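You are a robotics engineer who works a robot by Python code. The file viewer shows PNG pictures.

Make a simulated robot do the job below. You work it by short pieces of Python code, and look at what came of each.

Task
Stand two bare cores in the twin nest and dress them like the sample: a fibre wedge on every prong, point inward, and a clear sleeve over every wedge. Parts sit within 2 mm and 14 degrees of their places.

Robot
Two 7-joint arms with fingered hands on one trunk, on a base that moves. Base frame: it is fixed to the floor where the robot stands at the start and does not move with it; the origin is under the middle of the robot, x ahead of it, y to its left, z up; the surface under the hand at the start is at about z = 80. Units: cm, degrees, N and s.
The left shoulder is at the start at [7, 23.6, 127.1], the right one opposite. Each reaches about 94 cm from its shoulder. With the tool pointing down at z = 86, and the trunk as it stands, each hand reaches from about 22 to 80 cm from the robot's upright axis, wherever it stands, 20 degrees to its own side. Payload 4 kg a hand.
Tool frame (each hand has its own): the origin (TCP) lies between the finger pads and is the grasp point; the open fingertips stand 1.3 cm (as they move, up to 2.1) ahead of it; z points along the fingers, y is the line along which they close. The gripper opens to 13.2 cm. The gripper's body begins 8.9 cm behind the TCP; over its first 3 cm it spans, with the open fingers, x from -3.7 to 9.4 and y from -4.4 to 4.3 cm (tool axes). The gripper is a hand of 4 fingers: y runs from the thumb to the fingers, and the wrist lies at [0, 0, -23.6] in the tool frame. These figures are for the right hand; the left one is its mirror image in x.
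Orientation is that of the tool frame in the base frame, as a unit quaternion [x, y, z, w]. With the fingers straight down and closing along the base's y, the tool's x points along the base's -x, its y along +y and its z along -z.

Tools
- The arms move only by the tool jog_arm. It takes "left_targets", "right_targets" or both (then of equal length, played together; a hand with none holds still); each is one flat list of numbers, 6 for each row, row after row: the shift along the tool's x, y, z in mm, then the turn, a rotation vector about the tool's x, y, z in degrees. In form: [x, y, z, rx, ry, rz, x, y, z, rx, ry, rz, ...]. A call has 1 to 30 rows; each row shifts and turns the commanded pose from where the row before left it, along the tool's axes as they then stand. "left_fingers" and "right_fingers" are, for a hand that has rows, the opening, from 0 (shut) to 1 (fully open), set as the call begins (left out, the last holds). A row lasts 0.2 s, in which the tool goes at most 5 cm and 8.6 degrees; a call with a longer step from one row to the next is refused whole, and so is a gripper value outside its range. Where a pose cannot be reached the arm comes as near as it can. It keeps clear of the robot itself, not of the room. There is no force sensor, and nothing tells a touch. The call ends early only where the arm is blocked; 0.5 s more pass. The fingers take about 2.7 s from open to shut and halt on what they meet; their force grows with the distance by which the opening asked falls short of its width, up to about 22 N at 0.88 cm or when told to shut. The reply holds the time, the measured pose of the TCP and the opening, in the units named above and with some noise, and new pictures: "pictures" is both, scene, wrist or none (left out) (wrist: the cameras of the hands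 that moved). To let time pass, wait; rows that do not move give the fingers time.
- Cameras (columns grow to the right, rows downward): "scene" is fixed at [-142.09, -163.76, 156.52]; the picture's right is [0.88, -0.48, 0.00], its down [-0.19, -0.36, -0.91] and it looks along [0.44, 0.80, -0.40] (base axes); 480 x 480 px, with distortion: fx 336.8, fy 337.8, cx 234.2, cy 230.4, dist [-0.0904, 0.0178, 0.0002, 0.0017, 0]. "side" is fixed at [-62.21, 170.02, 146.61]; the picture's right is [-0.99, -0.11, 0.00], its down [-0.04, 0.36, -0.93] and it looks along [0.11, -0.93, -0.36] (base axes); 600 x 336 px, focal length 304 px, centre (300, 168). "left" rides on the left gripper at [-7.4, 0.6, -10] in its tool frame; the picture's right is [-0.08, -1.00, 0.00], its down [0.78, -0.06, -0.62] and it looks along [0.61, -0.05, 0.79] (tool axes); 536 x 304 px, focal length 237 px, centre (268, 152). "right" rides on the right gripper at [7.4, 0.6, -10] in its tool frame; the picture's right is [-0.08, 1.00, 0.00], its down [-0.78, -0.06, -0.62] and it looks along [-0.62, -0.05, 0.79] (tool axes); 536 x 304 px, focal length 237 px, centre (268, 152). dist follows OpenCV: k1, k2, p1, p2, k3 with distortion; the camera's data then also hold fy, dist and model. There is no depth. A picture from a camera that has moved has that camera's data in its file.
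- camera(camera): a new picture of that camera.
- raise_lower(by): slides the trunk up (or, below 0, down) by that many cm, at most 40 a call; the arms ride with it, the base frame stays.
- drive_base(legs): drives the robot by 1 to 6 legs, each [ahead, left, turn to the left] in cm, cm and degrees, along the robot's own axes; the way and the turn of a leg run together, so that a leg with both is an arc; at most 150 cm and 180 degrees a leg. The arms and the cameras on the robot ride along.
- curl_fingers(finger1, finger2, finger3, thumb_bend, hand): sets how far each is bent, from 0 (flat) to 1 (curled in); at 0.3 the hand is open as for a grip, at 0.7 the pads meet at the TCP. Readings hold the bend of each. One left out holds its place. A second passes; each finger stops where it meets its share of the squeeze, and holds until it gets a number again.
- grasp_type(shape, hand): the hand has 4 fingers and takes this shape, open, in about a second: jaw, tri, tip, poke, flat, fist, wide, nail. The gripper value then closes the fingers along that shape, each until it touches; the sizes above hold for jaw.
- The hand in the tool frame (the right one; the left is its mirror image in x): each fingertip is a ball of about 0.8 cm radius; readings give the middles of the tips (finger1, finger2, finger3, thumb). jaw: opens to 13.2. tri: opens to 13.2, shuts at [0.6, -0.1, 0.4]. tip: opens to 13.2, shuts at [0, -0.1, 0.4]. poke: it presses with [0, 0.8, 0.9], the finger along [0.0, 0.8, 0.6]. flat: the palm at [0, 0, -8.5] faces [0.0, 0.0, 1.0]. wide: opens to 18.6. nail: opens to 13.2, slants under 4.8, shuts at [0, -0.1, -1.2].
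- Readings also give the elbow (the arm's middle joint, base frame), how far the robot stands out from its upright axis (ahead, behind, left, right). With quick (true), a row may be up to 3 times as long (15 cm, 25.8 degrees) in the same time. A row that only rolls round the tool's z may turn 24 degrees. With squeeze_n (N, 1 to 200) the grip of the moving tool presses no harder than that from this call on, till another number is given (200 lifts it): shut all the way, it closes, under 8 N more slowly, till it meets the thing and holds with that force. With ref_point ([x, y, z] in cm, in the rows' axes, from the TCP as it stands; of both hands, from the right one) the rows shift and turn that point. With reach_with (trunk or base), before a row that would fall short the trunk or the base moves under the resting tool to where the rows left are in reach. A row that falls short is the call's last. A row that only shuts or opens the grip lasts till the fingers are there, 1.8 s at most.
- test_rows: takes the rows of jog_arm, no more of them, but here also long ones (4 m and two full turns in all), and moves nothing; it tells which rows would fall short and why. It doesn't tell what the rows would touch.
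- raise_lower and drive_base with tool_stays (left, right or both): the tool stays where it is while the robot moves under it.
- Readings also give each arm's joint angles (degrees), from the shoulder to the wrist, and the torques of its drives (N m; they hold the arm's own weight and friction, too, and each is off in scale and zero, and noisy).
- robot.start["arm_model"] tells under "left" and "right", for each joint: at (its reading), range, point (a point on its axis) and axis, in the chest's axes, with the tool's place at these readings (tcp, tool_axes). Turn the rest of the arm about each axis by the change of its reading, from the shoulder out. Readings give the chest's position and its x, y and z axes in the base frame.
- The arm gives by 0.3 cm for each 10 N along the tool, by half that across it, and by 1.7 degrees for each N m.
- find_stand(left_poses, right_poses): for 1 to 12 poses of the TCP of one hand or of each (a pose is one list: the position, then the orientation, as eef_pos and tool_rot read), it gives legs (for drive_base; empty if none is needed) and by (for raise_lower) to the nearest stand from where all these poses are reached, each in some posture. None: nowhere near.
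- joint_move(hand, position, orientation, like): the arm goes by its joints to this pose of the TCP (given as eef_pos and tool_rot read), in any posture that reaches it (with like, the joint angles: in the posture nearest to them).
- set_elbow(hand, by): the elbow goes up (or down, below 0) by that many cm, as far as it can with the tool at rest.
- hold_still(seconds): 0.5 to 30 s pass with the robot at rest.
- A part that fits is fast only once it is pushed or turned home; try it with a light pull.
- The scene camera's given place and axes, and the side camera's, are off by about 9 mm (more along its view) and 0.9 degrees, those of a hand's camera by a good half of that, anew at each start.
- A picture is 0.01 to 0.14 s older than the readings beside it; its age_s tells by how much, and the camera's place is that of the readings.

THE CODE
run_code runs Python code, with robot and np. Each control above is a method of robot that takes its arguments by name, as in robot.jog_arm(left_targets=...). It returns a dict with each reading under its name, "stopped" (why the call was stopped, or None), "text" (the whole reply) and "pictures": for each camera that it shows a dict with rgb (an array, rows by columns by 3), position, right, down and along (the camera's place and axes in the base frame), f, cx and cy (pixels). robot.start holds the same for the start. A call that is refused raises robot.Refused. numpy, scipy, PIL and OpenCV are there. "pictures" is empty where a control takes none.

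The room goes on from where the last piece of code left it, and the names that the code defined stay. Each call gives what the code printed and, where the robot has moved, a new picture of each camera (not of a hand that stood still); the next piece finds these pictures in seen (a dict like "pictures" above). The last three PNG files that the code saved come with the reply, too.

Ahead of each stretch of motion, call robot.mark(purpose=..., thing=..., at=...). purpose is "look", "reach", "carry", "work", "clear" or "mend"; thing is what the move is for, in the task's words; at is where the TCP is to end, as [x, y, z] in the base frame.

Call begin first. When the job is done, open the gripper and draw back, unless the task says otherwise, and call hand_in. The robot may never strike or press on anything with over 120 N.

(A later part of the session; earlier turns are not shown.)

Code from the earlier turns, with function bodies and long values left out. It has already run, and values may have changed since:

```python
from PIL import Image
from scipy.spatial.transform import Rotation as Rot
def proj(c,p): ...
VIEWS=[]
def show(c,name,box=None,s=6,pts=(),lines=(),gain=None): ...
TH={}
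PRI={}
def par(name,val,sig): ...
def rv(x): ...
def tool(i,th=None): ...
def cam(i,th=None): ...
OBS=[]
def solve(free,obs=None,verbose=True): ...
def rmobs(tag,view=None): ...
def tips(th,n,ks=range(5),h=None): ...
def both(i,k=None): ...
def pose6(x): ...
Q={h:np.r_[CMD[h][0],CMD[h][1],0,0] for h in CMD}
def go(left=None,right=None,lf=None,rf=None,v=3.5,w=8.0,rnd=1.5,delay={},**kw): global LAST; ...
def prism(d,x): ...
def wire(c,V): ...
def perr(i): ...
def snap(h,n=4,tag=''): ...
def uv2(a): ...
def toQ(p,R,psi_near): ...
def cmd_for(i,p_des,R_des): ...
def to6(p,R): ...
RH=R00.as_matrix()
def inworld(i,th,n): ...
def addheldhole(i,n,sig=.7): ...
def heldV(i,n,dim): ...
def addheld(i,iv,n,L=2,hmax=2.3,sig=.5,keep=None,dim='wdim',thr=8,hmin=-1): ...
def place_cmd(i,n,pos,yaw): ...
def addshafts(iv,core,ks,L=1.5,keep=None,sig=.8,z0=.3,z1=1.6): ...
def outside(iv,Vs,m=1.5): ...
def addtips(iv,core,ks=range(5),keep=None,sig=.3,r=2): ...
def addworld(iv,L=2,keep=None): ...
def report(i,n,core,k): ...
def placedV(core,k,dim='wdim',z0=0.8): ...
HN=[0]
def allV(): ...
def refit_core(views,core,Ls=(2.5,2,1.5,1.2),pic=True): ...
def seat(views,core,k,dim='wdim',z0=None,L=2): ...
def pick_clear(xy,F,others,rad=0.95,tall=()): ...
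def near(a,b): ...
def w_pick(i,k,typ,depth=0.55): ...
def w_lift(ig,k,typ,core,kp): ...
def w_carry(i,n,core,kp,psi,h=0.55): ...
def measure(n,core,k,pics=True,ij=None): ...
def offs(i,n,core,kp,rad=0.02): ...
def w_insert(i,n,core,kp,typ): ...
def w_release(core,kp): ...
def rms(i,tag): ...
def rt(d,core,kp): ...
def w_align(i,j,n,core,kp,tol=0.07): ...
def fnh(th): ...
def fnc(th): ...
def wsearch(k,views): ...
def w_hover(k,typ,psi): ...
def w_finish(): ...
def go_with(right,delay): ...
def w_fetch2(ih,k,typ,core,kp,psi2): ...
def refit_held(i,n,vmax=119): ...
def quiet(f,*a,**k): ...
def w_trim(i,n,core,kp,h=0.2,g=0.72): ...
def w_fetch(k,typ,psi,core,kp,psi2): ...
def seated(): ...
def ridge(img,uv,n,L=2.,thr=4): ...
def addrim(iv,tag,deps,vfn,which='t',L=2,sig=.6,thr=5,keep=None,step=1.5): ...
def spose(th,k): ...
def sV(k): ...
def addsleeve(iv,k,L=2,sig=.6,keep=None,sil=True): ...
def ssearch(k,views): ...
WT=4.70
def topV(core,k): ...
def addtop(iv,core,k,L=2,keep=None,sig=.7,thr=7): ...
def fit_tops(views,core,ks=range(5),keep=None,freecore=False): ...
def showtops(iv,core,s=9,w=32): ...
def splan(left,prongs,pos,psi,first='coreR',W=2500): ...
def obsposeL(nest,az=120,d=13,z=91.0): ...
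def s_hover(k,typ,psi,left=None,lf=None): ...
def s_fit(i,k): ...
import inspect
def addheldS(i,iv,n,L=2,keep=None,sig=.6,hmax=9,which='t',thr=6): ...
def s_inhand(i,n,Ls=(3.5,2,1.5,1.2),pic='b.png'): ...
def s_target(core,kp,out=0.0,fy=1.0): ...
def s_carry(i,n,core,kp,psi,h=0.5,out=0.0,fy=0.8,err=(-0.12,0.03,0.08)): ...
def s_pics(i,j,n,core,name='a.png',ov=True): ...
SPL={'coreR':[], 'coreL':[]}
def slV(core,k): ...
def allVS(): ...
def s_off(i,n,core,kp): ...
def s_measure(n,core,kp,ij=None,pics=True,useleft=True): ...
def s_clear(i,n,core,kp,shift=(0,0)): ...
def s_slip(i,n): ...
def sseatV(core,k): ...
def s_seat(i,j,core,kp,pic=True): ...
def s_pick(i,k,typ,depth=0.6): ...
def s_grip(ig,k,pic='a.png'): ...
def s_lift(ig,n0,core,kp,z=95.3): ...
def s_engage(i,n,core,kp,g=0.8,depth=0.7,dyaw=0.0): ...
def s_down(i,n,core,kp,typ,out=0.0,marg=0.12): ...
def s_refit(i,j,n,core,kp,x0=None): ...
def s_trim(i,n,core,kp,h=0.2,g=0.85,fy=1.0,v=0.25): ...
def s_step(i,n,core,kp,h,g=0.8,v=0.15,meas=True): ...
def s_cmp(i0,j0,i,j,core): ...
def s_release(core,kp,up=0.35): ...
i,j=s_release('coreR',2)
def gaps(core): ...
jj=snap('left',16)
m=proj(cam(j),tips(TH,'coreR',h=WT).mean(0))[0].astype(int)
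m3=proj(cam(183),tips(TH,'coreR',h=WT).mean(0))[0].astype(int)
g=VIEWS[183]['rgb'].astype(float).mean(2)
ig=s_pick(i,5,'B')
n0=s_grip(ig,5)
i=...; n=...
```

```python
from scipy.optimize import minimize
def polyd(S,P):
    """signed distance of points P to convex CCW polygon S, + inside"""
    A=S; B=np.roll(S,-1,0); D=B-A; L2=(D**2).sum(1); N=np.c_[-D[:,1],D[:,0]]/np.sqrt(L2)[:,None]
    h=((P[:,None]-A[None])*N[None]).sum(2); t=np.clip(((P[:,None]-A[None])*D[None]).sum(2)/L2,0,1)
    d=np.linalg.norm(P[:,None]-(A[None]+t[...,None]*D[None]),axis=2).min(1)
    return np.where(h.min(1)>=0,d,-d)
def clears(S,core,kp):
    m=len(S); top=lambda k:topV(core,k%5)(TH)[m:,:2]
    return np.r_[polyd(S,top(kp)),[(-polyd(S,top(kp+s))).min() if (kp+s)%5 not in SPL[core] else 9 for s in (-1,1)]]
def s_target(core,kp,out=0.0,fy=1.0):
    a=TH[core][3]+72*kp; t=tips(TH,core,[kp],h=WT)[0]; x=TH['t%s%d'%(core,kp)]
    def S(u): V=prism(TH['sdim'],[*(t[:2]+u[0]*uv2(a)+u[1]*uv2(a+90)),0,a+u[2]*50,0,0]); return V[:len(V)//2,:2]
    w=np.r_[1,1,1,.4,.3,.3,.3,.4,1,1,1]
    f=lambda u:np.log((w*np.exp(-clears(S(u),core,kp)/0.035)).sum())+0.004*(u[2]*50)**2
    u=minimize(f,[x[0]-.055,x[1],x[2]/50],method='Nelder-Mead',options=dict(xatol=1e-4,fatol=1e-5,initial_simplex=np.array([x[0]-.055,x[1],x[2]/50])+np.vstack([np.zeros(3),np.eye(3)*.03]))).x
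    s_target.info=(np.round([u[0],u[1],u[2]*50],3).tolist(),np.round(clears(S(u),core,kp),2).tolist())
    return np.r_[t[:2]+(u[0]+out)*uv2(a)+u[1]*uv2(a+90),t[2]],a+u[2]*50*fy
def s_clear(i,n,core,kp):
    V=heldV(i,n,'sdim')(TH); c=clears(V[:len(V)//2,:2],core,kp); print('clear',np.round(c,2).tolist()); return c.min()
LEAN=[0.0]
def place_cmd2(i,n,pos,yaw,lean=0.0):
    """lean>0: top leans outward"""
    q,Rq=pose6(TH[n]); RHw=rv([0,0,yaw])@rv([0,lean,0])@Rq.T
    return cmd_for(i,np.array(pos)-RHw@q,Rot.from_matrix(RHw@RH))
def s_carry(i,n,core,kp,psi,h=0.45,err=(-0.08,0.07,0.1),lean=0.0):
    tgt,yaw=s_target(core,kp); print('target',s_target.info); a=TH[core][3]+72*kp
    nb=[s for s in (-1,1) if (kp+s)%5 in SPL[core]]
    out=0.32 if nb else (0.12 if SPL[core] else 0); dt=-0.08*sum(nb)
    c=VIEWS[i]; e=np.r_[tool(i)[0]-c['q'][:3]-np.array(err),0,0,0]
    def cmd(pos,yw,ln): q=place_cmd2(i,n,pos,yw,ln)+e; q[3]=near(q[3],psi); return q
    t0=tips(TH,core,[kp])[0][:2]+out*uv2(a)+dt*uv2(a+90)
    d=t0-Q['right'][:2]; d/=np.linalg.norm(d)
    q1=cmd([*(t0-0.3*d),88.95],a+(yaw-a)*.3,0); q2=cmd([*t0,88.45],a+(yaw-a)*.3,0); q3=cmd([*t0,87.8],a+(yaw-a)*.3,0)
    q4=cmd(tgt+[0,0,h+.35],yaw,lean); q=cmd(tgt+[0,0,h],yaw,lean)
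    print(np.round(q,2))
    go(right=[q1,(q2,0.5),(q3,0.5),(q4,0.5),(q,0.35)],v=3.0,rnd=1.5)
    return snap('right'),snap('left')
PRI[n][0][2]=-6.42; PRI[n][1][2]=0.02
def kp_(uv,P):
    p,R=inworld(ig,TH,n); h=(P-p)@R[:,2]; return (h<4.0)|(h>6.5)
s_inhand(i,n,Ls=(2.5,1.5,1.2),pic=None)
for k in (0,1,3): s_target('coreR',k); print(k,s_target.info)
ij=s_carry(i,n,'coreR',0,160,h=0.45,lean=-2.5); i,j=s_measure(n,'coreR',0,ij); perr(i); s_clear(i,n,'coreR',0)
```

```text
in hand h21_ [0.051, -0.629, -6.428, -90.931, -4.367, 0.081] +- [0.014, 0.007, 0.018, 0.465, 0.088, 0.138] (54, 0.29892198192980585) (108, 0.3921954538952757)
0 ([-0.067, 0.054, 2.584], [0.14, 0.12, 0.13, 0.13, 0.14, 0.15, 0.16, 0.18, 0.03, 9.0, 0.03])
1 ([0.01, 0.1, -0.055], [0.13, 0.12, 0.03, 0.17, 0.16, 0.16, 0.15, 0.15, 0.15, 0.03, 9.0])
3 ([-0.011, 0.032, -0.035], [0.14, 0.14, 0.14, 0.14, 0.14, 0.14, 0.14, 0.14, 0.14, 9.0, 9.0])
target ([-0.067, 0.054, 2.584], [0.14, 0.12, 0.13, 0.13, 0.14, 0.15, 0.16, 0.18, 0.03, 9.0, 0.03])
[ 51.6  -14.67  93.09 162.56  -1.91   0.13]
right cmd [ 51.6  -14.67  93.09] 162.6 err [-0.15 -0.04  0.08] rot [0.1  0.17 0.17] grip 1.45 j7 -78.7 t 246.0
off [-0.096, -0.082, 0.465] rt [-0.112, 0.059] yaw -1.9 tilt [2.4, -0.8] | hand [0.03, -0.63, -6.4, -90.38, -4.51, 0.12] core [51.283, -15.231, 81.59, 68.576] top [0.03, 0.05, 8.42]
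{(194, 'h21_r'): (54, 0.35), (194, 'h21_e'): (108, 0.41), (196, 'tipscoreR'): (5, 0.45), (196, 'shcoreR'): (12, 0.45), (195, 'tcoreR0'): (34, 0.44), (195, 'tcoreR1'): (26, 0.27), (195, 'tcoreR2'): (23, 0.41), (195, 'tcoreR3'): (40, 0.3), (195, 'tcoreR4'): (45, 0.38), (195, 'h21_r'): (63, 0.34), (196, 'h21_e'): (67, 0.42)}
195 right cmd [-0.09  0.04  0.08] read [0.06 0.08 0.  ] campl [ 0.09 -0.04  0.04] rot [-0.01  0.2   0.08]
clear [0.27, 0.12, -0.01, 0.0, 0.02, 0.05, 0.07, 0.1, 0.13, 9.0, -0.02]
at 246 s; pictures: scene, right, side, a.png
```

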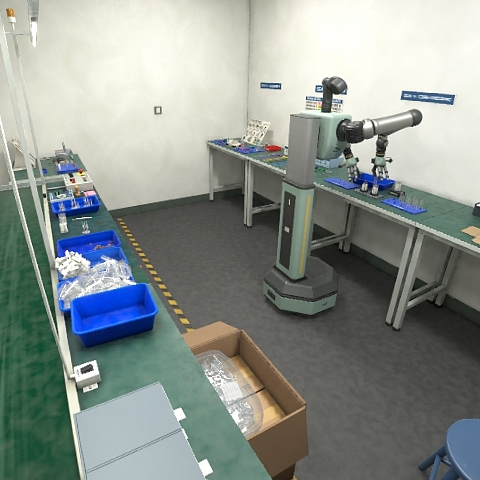

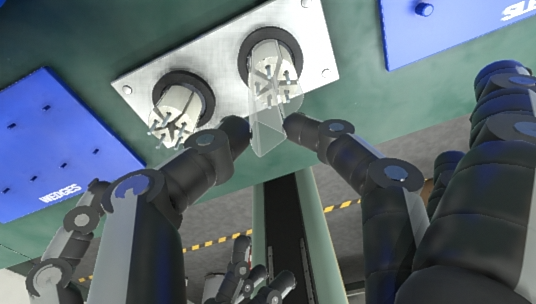

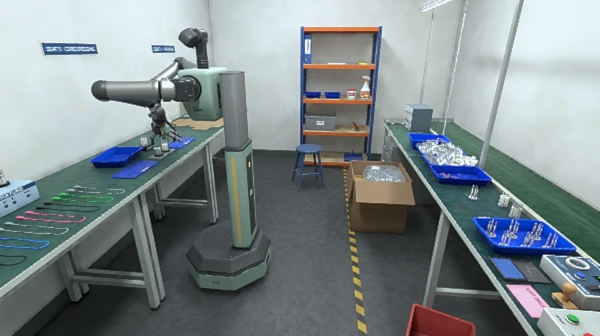

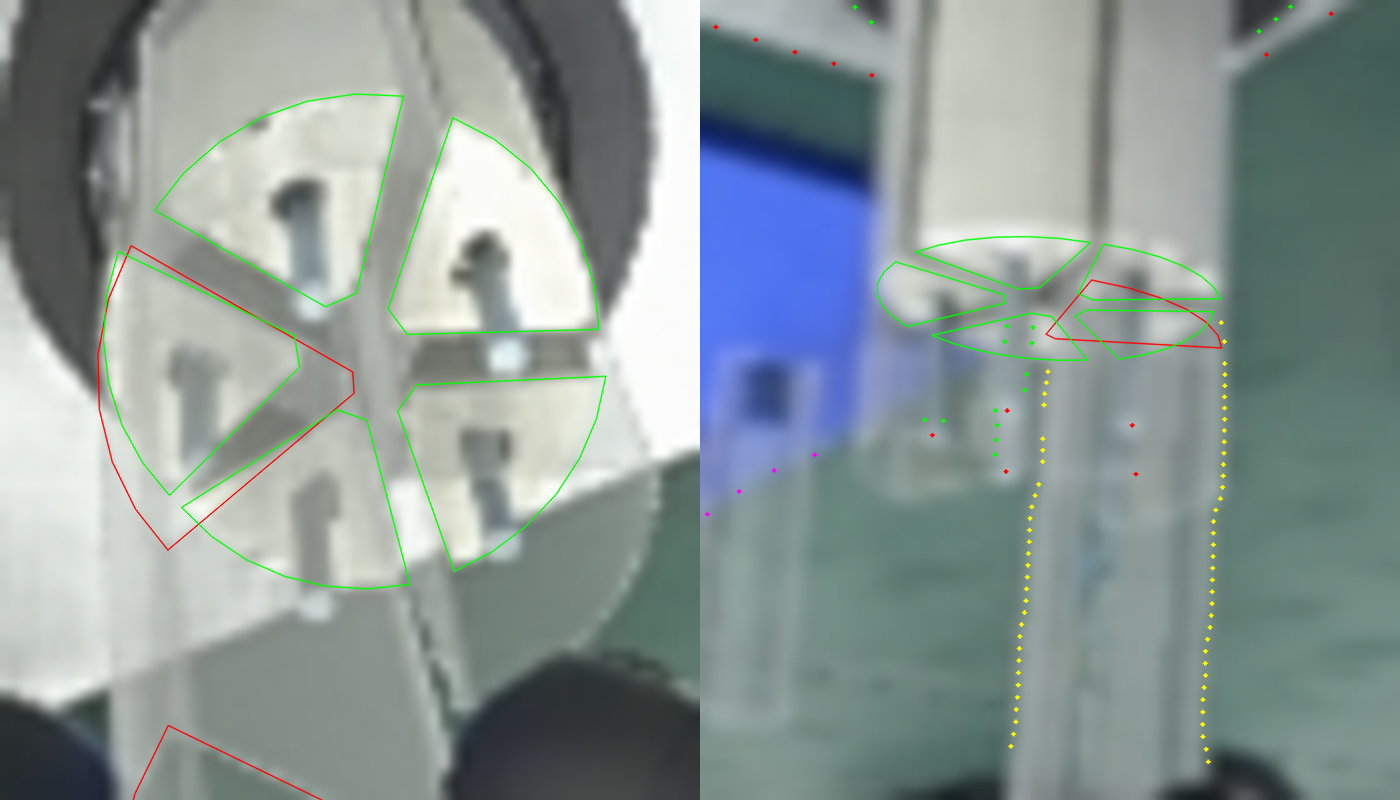

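```python
src=inspect.getsource(s_measure).replace("keep=both(j,outside(j,allV(),1.0)),hmax=4.5","keep=both(j,outside(j,allVS(),1.5)),hmax=5.0")
exec(src)
S_MEAS_SRC=src
def s_trim(i,n,core,kp,h=0.2,g=0.8,v=0.2,lean=0.0):
    d,dy,tl=s_off(i,n,core,kp); tgt,yaw=s_target(core,kp)
    q=place_cmd2(i,n,tgt+np.r_[(1-g)*d[:2],h],yaw,lean); q[3]=near(q[3],Q['right'][3])
    dq=q-Q['right']; print('trim',np.round(dq,2),s_target.info)
    go(right=[(q,v)],w=2.5,rnd=1)
    i,j=s_measure(n,core,kp); perr(i); s_clear(i,n,core,kp); return i,j
i,j=s_measure(n,'coreR',0,(i,j),pics=False)
i,j=s_trim(i,n,'coreR',0,0.2,lean=-2.5)
```

```text
off [-0.114, -0.091, 0.46] rt [-0.127, 0.073] yaw -2.7 tilt [2.4, -0.7] | hand [0.04, -0.63, -6.4, -90.43, -4.48, 0.07] core [51.28, -15.239, 81.589, 68.52] top [0.05, 0.04, 9.2]
{(194, 'h21_r'): (54, 0.35), (194, 'h21_e'): (108, 0.4), (196, 'tipscoreR'): (5, 0.42), (196, 'shcoreR'): (13, 0.5), (195, 'tcoreR0'): (33, 0.4), (195, 'tcoreR1'): (25, 0.27), (195, 'tcoreR2'): (22, 0.34), (195, 'tcoreR3'): (39, 0.3), (195, 'tcoreR4'): (45, 0.38), (195, 'h21_r'): (63, 0.34), (196, 'h21_e'): (50, 0.34)}
trim [ 0.11  0.07 -0.26  2.72 -0.02  0.03] ([0.021, 0.011, 6.41], [0.14, 0.13, 0.13, 0.14, 0.14, 0.15, 0.16, 0.17, 0.07, 9.0, 0.07])
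right cmd [ 51.71 -14.6   92.83] 165.3 err [-0.23  0.08  0.07] rot [-0.25 -0.06  0.13] grip 1.45 j7 -81.0 t 246.8
off [-0.003, 0.089, 0.286] rt [0.081, 0.036] yaw 0.9 tilt [2.3, -0.9] | hand [0.03, -0.63, -6.38, -90.17, -4.53, 0.04] core [51.264, -15.245, 81.587, 68.422] top [0.05, 0.04, 9.12]
{(194, 'h21_r'): (54, 0.41), (194, 'h21_e'): (108, 0.42), (195, 'h21_r'): (63, 0.28), (196, 'h21_e'): (50, 0.29), (198, 'tipscoreR'): (5, 0.14), (198, 'shcoreR'): (20, 0.58), (197, 'tcoreR0'): (33, 0.21), (197, 'tcoreR1'): (28, 0.32), (197, 'tcoreR2'): (28, 0.3), (197, 'tcoreR3'): (37, 0.29), (197, 'tcoreR4'): (49, 0.34), (197, 'h21_r'): (63, 0.26), (198, 'h21_e'): (48, 0.31)}
197 right cmd [-0.11  0.16  0.14] read [0.12 0.08 0.07] campl [ 0.12 -0.1   0.01] rot [-0.21 -0.01  0.09]
clear [0.1, 0.06, 0.12, 0.21, 0.23, 0.24, 0.25, 0.25, 0.04, 9.0, 0.08]
at 248 s; pictures: scene, side, a.png
```

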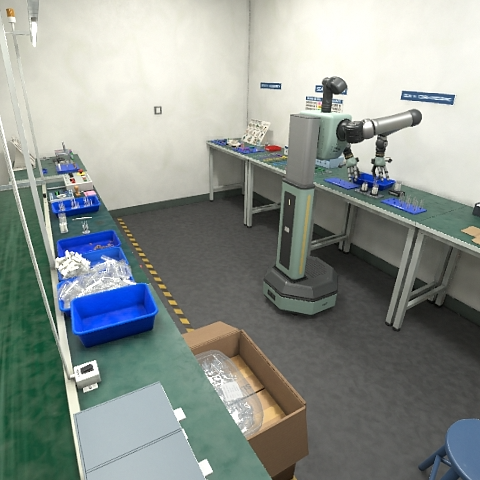

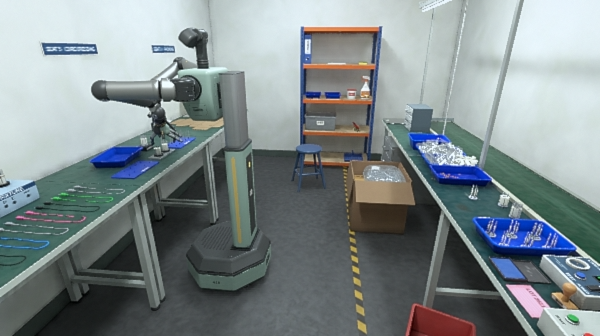

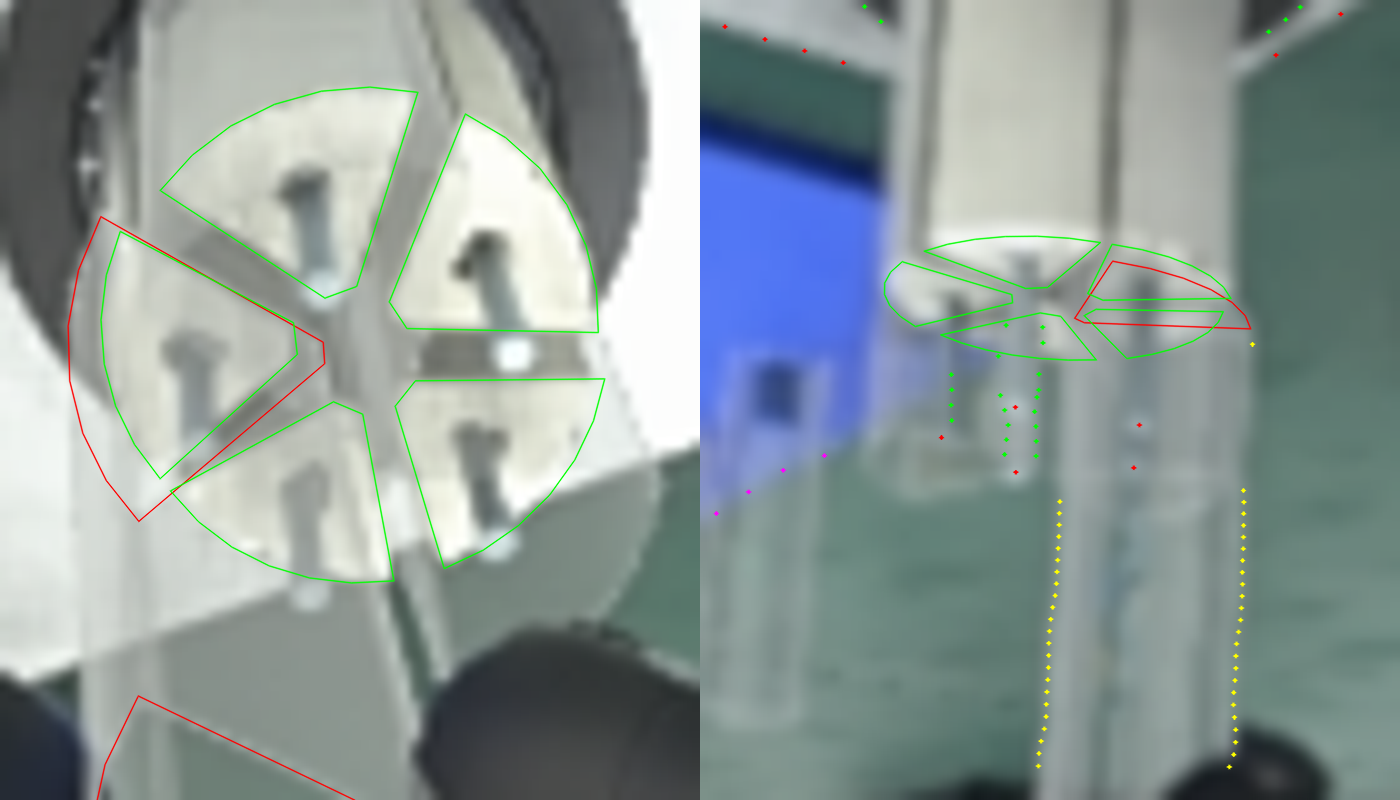

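```python
i,j=s_step(i,n,'coreR',0,0.14,g=0.62); s_clear(i,n,'coreR',0)
```

```text
right cmd [ 51.71 -14.66  92.68] 165.3 err [-0.21  0.03  0.07] rot [-0.27 -0.17  0.13] grip 1.45 j7 -81.1 t 248.8
off [-0.023, -0.01, 0.186] rt [-0.018, 0.018] yaw 0.9 tilt [2.3, -0.8] | hand [0.03, -0.63, -6.36, -90.07, -4.55, -0.01] core [51.259, -15.253, 81.584, 68.62] top [0.06, 0.04, 9.39]
{(194, 'h21_r'): (54, 0.43), (194, 'h21_e'): (108, 0.43), (195, 'h21_r'): (63, 0.25), (196, 'h21_e'): (50, 0.26), (197, 'h21_r'): (63, 0.23), (198, 'h21_e'): (48, 0.27), (200, 'tipscoreR'): (4, 0.13), (200, 'shcoreR'): (19, 0.56), (199, 'tcoreR0'): (29, 0.33), (199, 'tcoreR1'): (24, 0.42), (199, 'tcoreR2'): (27, 0.39), (199, 'tcoreR3'): (40, 0.33), (199, 'tcoreR4'): (48, 0.39), (199, 'h21_r'): (63, 0.24), (200, 'h21_e'): (44, 0.22)}
199 right cmd [-0.15  0.12  0.17] read [0.06 0.09 0.1 ] campl [ 0.02  0.11 -0.14] rot [-0.21 -0.04  0.1 ]
clear [0.16, 0.12, 0.11, 0.12, 0.13, 0.14, 0.15, 0.15, 0.09, 9.0, 0.02]
at 249 s; pictures: scene, side, a.png
```

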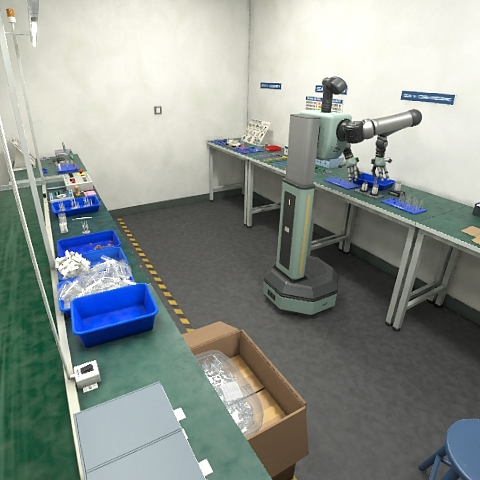

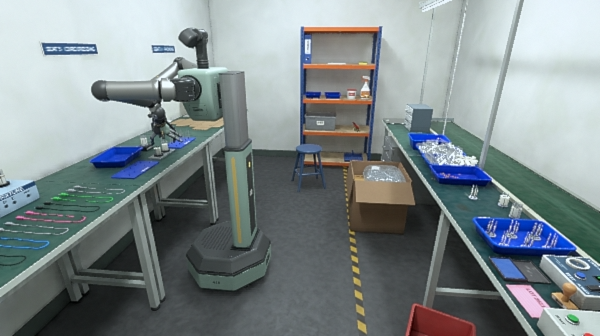

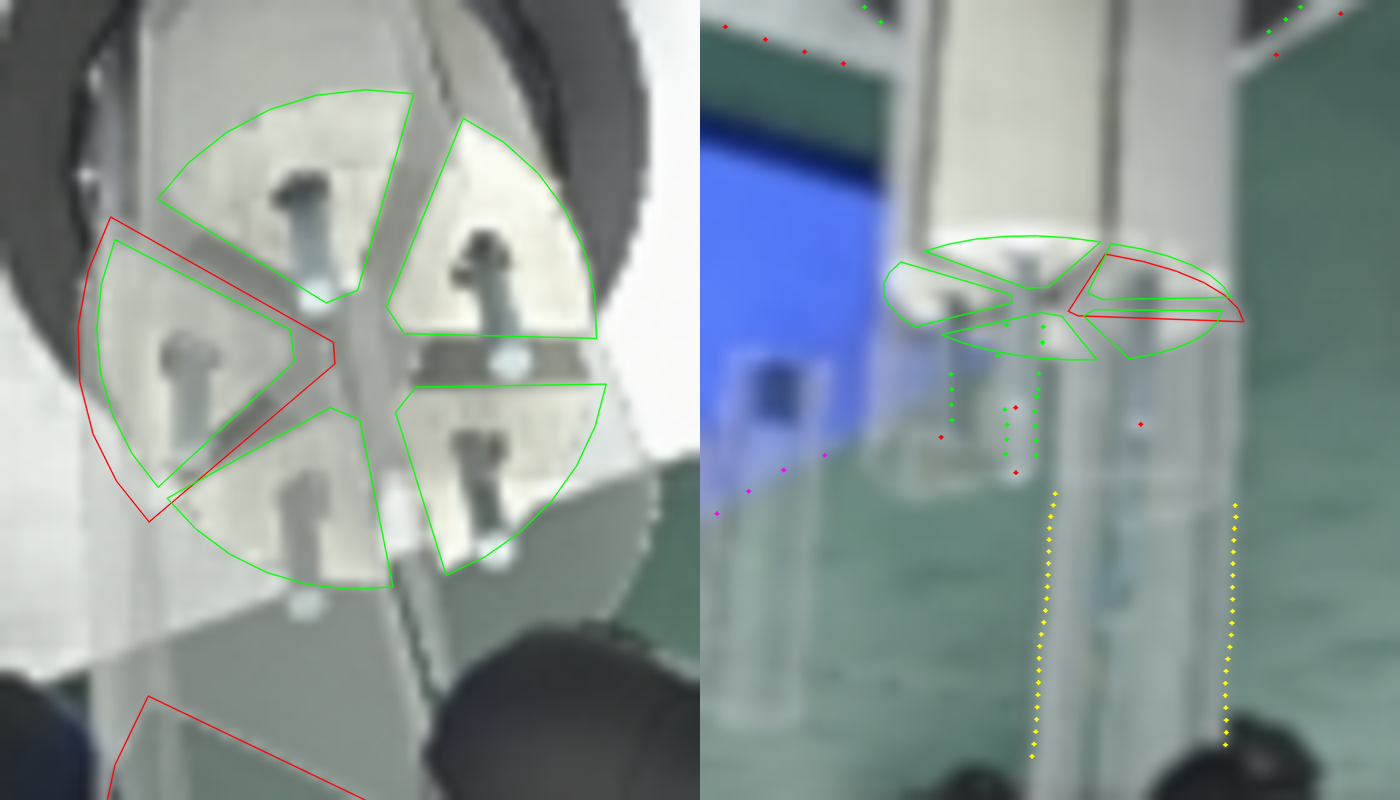

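```python
def s_top(i,j,n):
    """height of the held sleeve's top in the observer's view against the model (cm)"""
    par('tmp',TH[n],np.array([.05,.05,.6,1,.3,.3]))
    p,R=inworld(i,TH,n)
    for L in (5,2.5,1.5):
        addrim(j,'tmpr',['tmp'],heldV(i,'tmp','sdim'),'t',L,.6,thr=1.5,step=1)
        solve(['tmp'],obs=[o for o in OBS if o['tag']=='tmpr'],verbose=False)
    r=TH['tmp'][2]-TH[n][2]; print('top off %.2f'%r,rms(j,'tmpr')); rmobs('tmpr'); return r
i0,j0=i,j; i,j=s_step(i,n,'coreR',0,-0.4,g=0.7,meas=False); sl=s_slip(i,n); s_cmp(i0,j0,i,j,'coreR')
```

```text
right cmd [ 51.73 -14.65  92.1 ] 165.3 err [-0.09  0.06  0.09] rot [-0.14 -0.07  0.13] grip 1.45 j7 -81.3 t 250.3
rim moved px [-0.63  0.7 ] yaw 1.7 (58, 0.5329661265627967)
at 252 s; pictures: scene, right, side, c.png
```

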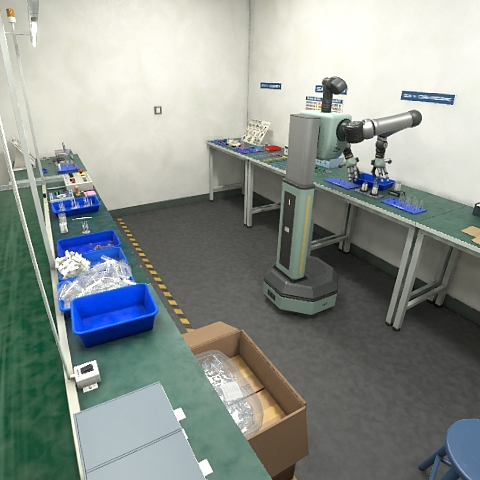

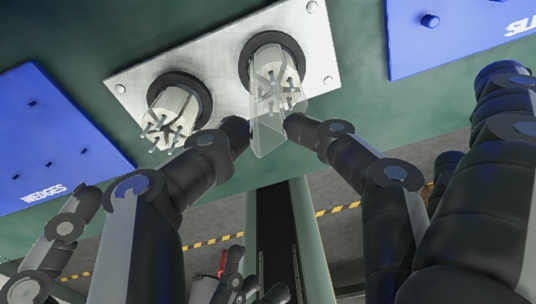

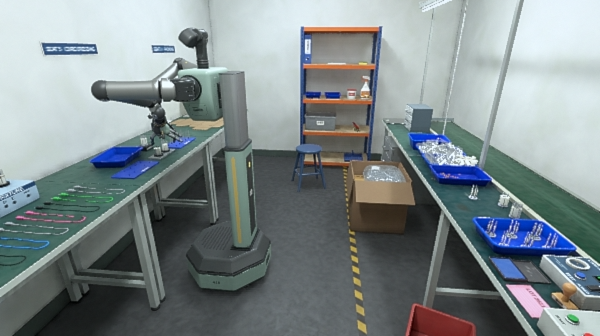

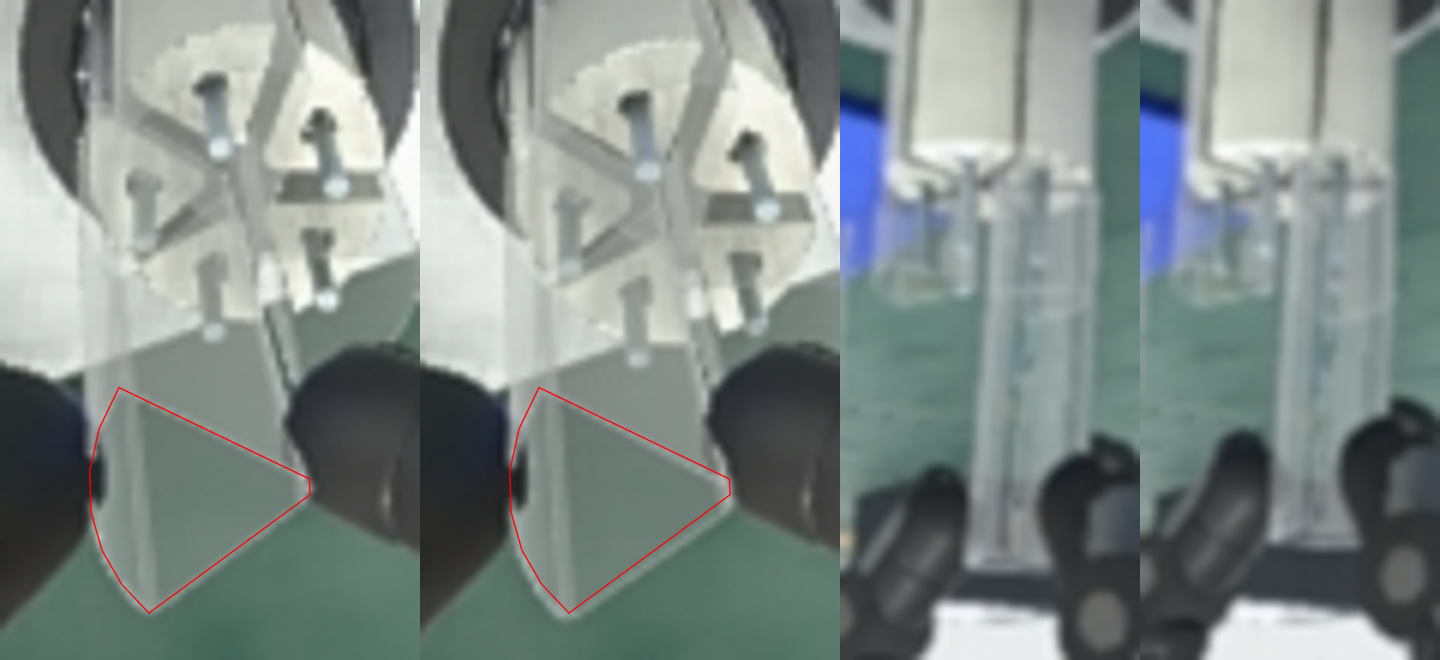

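```python
def s_refit(i,j,n,core,kp,x0=None,pic=True):
    HN[0]+=1; n2='h%d_'%HN[0]; par(n2,TH[n] if x0 is None else x0,np.array([.15,.2,.4,8,2,2]))
    for rep in range(3):
        L=[3.5,2,1.5][rep]; Vs=[heldV(i,n2,'sdim')(TH)]+allVS()
        addworld(i,L,outside(i,Vs)); addworld(j,L,outside(j,Vs))
        solve(['v%d'%i,'v%d'%j],obs=[o for o in OBS if o['view'] in (i,j)],verbose=False)
    def kp_(uv,P):
        p,R=inworld(i,TH,n2); h=(P-p)@R[:,2]; return ((h<4.7)|(h>6.5))&outside(i,allV(),0.5)(uv,P)
    def kj(uv,P):
        p,R=inworld(i,TH,n2); h=(P-p)@R[:,2]; return ((h<5)|(h>6.5))&outside(j,allVS(),1.0)(uv,P)
    for L in (3,2,1.5,1.2):
        addheldS(i,i,n2,L,keep=kp_,thr=5)
        addheldS(i,j,n2,min(L,2),keep=both(j,kj),hmax=7,which='',sig=1.0,thr=4)
        s=solve([n2],obs=[o for o in OBS if o['tag'].startswith(n2)],verbose=False)
    print(n2,np.round(TH[n2],2),'was',np.round(TH[n],2),'+-',s[n2],[(o['view'],o['tag'],np.round(rms(o['view'],o['tag']),2).tolist()) for o in OBS if o['tag'].startswith(n2)])
    print(s_off(i,n2,core,kp))
    if pic:
        V=heldV(i,n2,'sdim')(TH); m=proj(cam(j),tips(TH,core,h=WT).mean(0))[0].astype(int)
        P=lambda iv:[o['e'] for o in OBS if o['view']==iv and o['tag'].startswith(n2)]
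        Image.fromarray(np.hstack([show(cam(i),None,(225,50,305,165),8,lines=[wire(cam(i),V)[:2]],pts=P(i)),show(cam(j),None,(m[0]-35,m[1]-30,m[0]+35,m[1]+85),8,lines=[wire(cam(j),V)[:2]],pts=P(j))])).save('b.png')
    return n2
nA=s_refit(i0,j0,n,'coreR',0,pic=False); n2=s_refit(i,j,n,'coreR',0)
old={k:TH[k].copy() for k in ['coreR']+['tcoreR%d'%k for k in range(5)]}
s_measure(n2,'coreR',0,(i,j)); perr(i); s_clear(i,n2,'coreR',0)
for k in old: print(k,old[k],TH[k])
m=proj(cam(j),tips(TH,'coreR',h=WT).mean(0))[0].astype(int)
Image.fromarray(np.hstack([show(cam(v),None,(m[0]-22,m[1]-45,m[0]+22,m[1]+25),14,gain=(80,255)) for v in (j0,j)])).save('c.png')
```

```text
h22_ [  0.05  -0.63  -6.25 -90.03  -4.63  -0.75] was [  0.03  -0.63  -6.36 -90.07  -4.55  -0.01] +- [0.03 0.01 0.02 0.41 0.11 0.32] [(199, 'h22_r', [65.0, 0.22]), (199, 'h22_e', [92.0, 0.39]), (200, 'h22_e', [60.0, 0.2])]
(array([-0.04, -0.  ,  0.3 ]), np.float64(0.9377674012692978), array([ 2.56, -0.15]))
h23_ [  0.02  -0.52  -6.03 -91.54  -3.9   -1.35] was [  0.03  -0.63  -6.36 -90.07  -4.55  -0.01] +- [0.04 0.01 0.02 0.4  0.11 0.35] [(201, 'h23_r', [69.0, 0.27]), (201, 'h23_e', [89.0, 0.31]), (202, 'h23_e', [53.0, 0.25])]
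(array([-0.04, -0.11, -0.13]), np.float64(-0.642061901253129), array([2.14, 0.59]))
off [-0.101, -0.083, -0.154] rt [-0.114, 0.063] yaw -1.2 tilt [2.2, 0.8] | hand [0.06, -0.53, -6.06, -91.58, -3.94, -1.52] core [51.274, -15.27, 81.584, 68.377] top [0.08, 0.02, 8.16]
{(201, 'h23_e'): (89, 0.3), (202, 'tipscoreR'): (5, 0.33), (202, 'shcoreR'): (16, 0.43), (201, 'tcoreR0'): (30, 0.46), (201, 'tcoreR1'): (23, 0.48), (201, 'tcoreR2'): (28, 0.46), (201, 'tcoreR3'): (40, 0.32), (201, 'tcoreR4'): (51, 0.35), (201, 'h23_r'): (65, 0.26), (202, 'h23_e'): (37, 0.17)}
201 right cmd [-0.16  0.1   0.11] read [-0.07  0.04  0.01] campl [0.04 0.15 0.15] rot [-0.1  -0.06  0.06]
clear [0.27, 0.12, 0.0, 0.01, 0.03, 0.05, 0.07, 0.09, 0.12, 9.0, -0.01]
coreR [ 51.26 -15.25  81.58  68.62] [ 51.27 -15.27  81.58  68.38]
tcoreR0 [0.06 0.04 9.39] [0.08 0.02 8.16]
tcoreR1 [ 0.04  0.03 -4.17] [ 0.05  0.06 -3.75]
tcoreR2 [0.12 0.01 1.96] [0.14 0.02 1.26]
tcoreR3 [ 0.01  0.06 -0.38] [ 0.02  0.05 -0.08]
tcoreR4 [0.08 0.04 5.4 ] [0.1  0.05 5.99]
at 252 s; pictures: b.png, a.png, c.png
```

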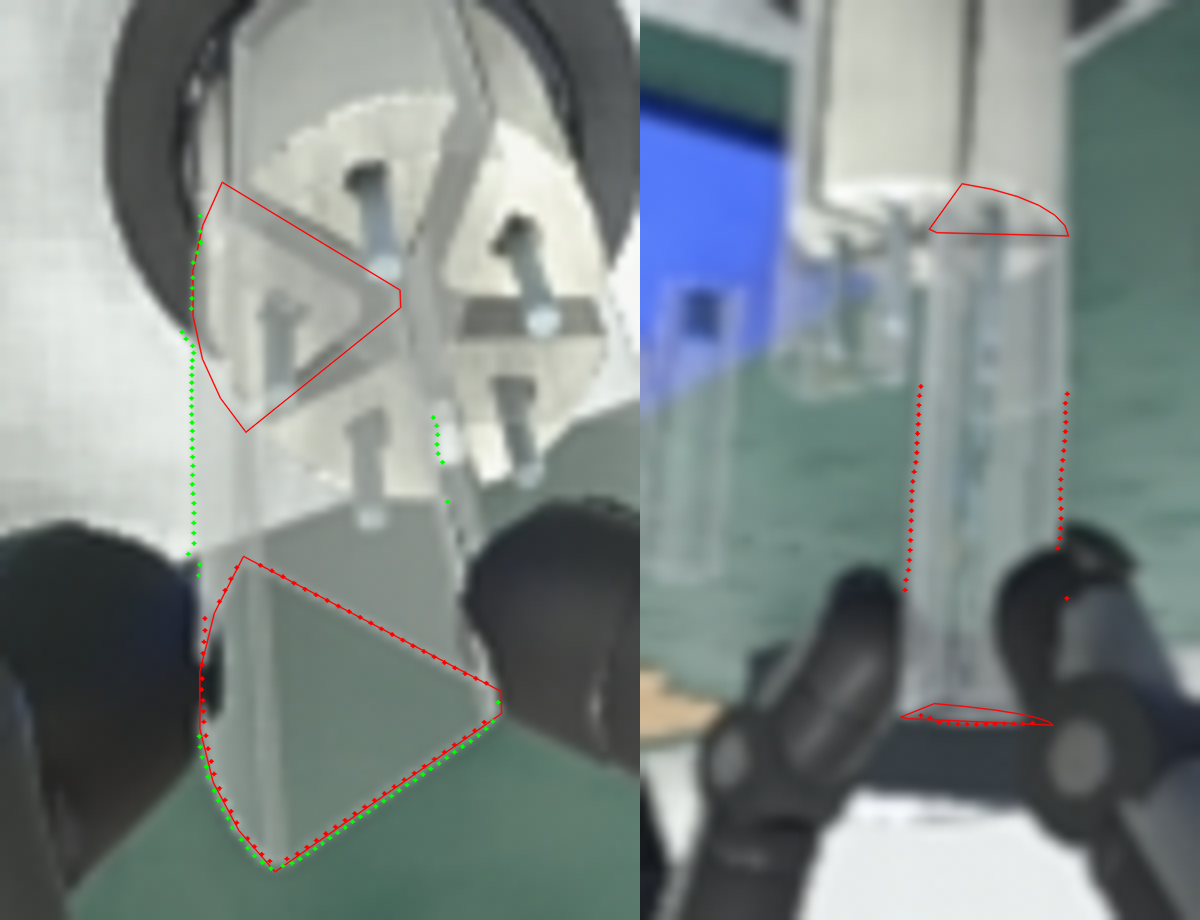

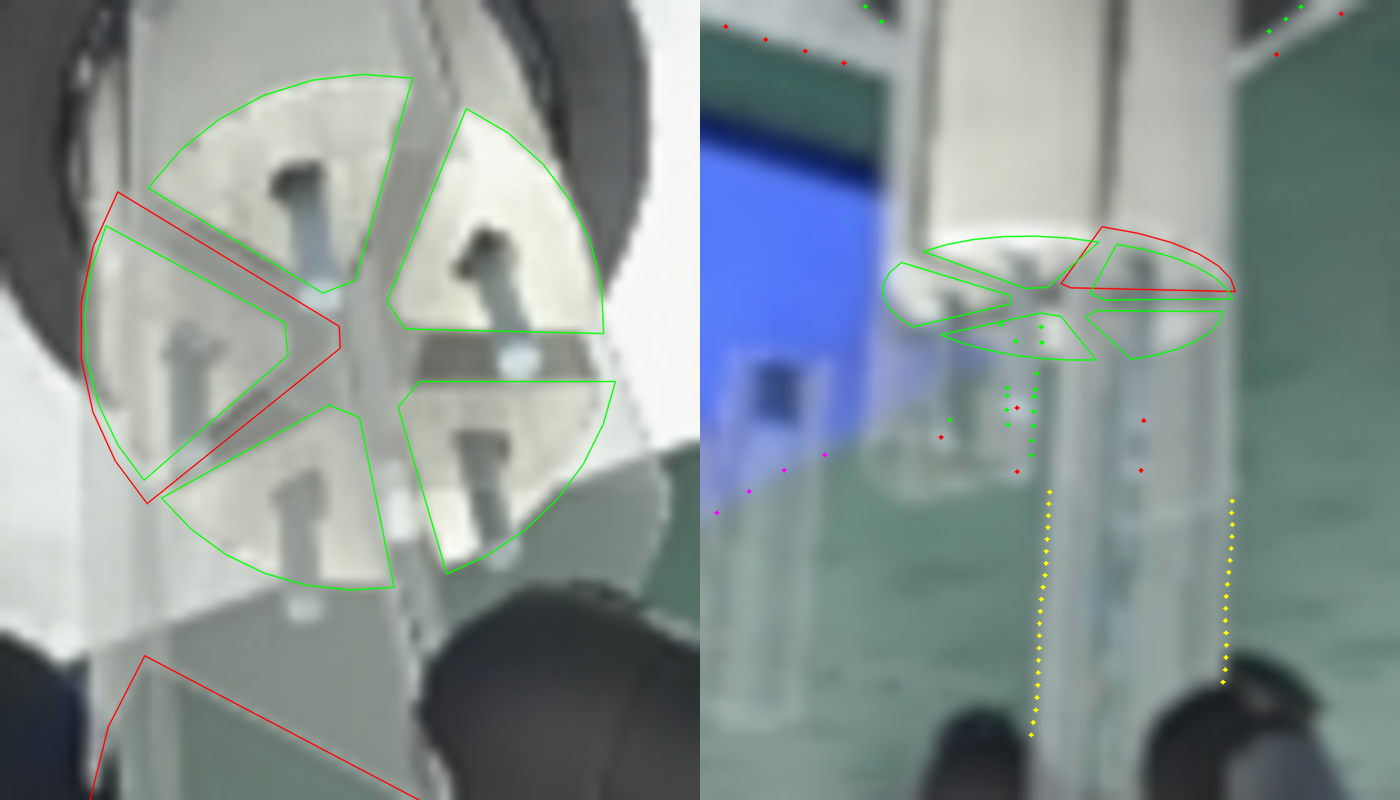

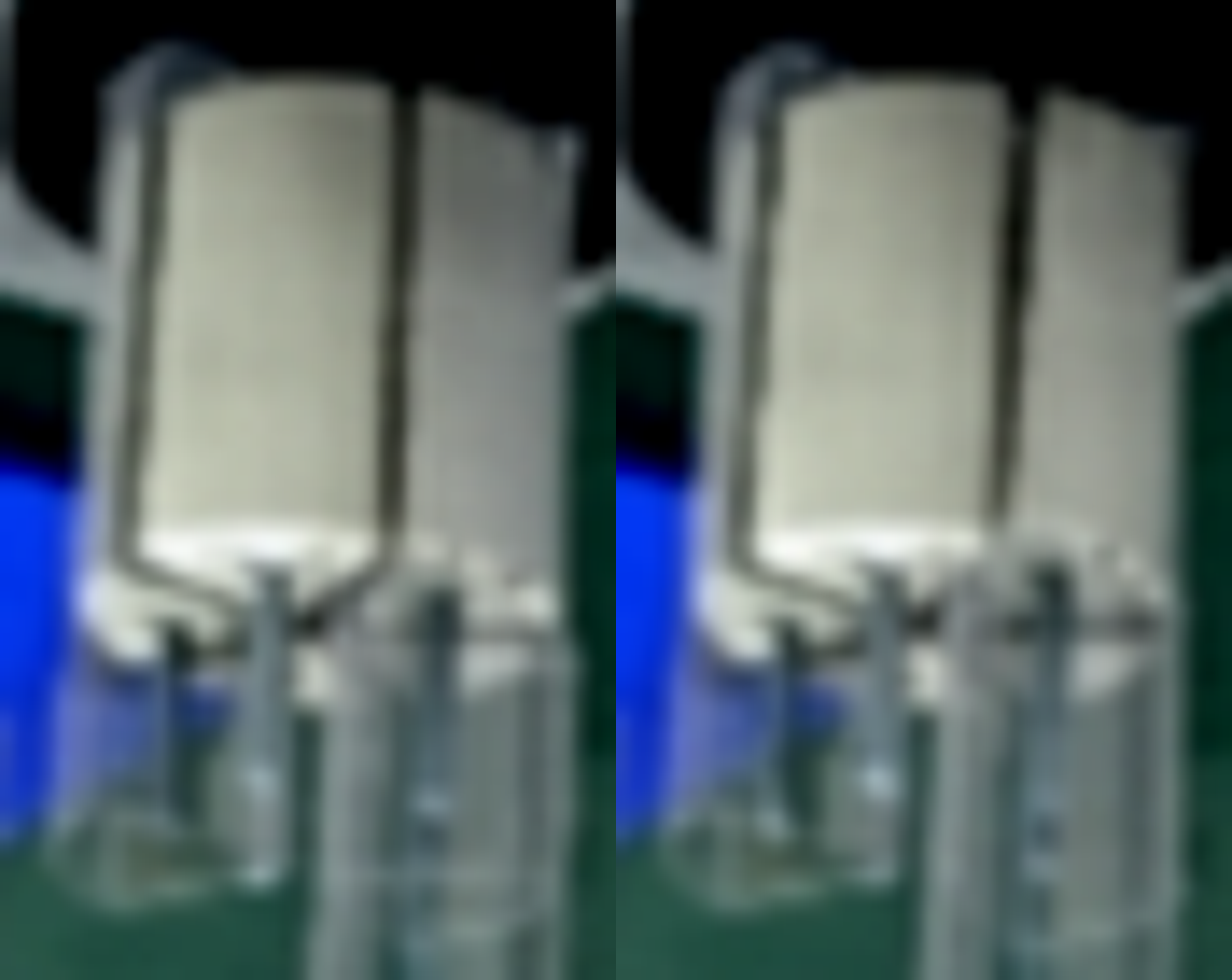

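```python
n=n2
def s_nudge(i,n,core,kp,dr=0,dt=0,dz=0,dyaw=0,v=0.08,w=1.7):
    p,R=inworld(i,TH,n); a=TH[core][3]+72*kp; q=Q['right'].copy(); t=tool(i)[0]
    arm=t[:2]-p[:2]; q[:2]+=rv([0,0,dyaw])[:2,:2]@arm-arm+dr*uv2(a)+dt*uv2(a+90); q[2]+=dz; q[3]+=dyaw
    go(right=[(q,v)],w=w,rnd=1)
    return snap('right'),snap('left')
def s_check(i0,j0,i,j,n,core,kp):
    old={k:TH[k].copy() for k in [core]+['t%s%d'%(core,k) for k in range(5)]}
    n2=s_refit(i,j,n,core,kp,pic=False); quiet(s_measure,n2,core,kp,(i,j)); d,dy,tl=s_off(i,n2,core,kp); print('off rt',rt(d,core,kp),'h %.2f yaw %.1f'%(d[2],dy),tl); s_clear(i,n2,core,kp)
    print([np.round(TH[k],2).tolist() for k in old])
    m=proj(cam(j),tips(TH,core,h=WT).mean(0))[0].astype(int)
    Image.fromarray(np.hstack([show(cam(v),None,(m[0]-22,m[1]-45,m[0]+22,m[1]+25),14,gain=(80,255)) for v in (j0,j)])).save('c.png')
    return n2
i0,j0=i,j; i,j=s_nudge(i,n,'coreR',0,dr=0.12,dz=-0.05,dyaw=-5); n2=s_check(i0,j0,i,j,n,'coreR',0)
```

```text
right cmd [ 51.74 -14.53  92.05] 160.3 err [-0.09 -0.02  0.09] rot [-0.13  0.08  0.02] grip 1.46 j7 -76.8 t 252.7
h24_ [  0.01  -0.43  -6.02 -91.6   -3.02  -1.34] was [  0.06  -0.53  -6.06 -91.58  -3.94  -1.52] +- [0.05 0.01 0.02 0.42 0.13 0.41] [(203, 'h24_r', [65.0, 0.25]), (203, 'h24_e', [83.0, 0.35]), (204, 'h24_e', [50.0, 0.33])]
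(array([-0.03, -0.13, -0.19]), np.float64(-6.156876112457667), array([1.33, 0.89]))
off [-0.064, -0.119, -0.181] rt [-0.135, 0.013] yaw -4.9 tilt [1.4, 1.0] | hand [0.03, -0.44, -6.03, -91.77, -3.06, -1.49] core [51.268, -15.267, 81.581, 67.512] top [0.09, 0.0, 6.48]
off rt [-0.13  0.01] h -0.18 yaw -4.9 [1.39 1.04]
clear [0.27, 0.16, -0.03, -0.02, -0.01, 0.02, 0.04, 0.07, 0.1, 9.0, 0.11]
[[51.27, -15.27, 81.58, 67.51], [0.09, 0.0, 6.48], [0.06, 0.06, -3.67], [0.14, 0.03, 1.91], [0.01, 0.06, 0.09], [0.08, 0.04, 4.06]]
at 253 s; pictures: scene, right, side, a.png, c.png
```

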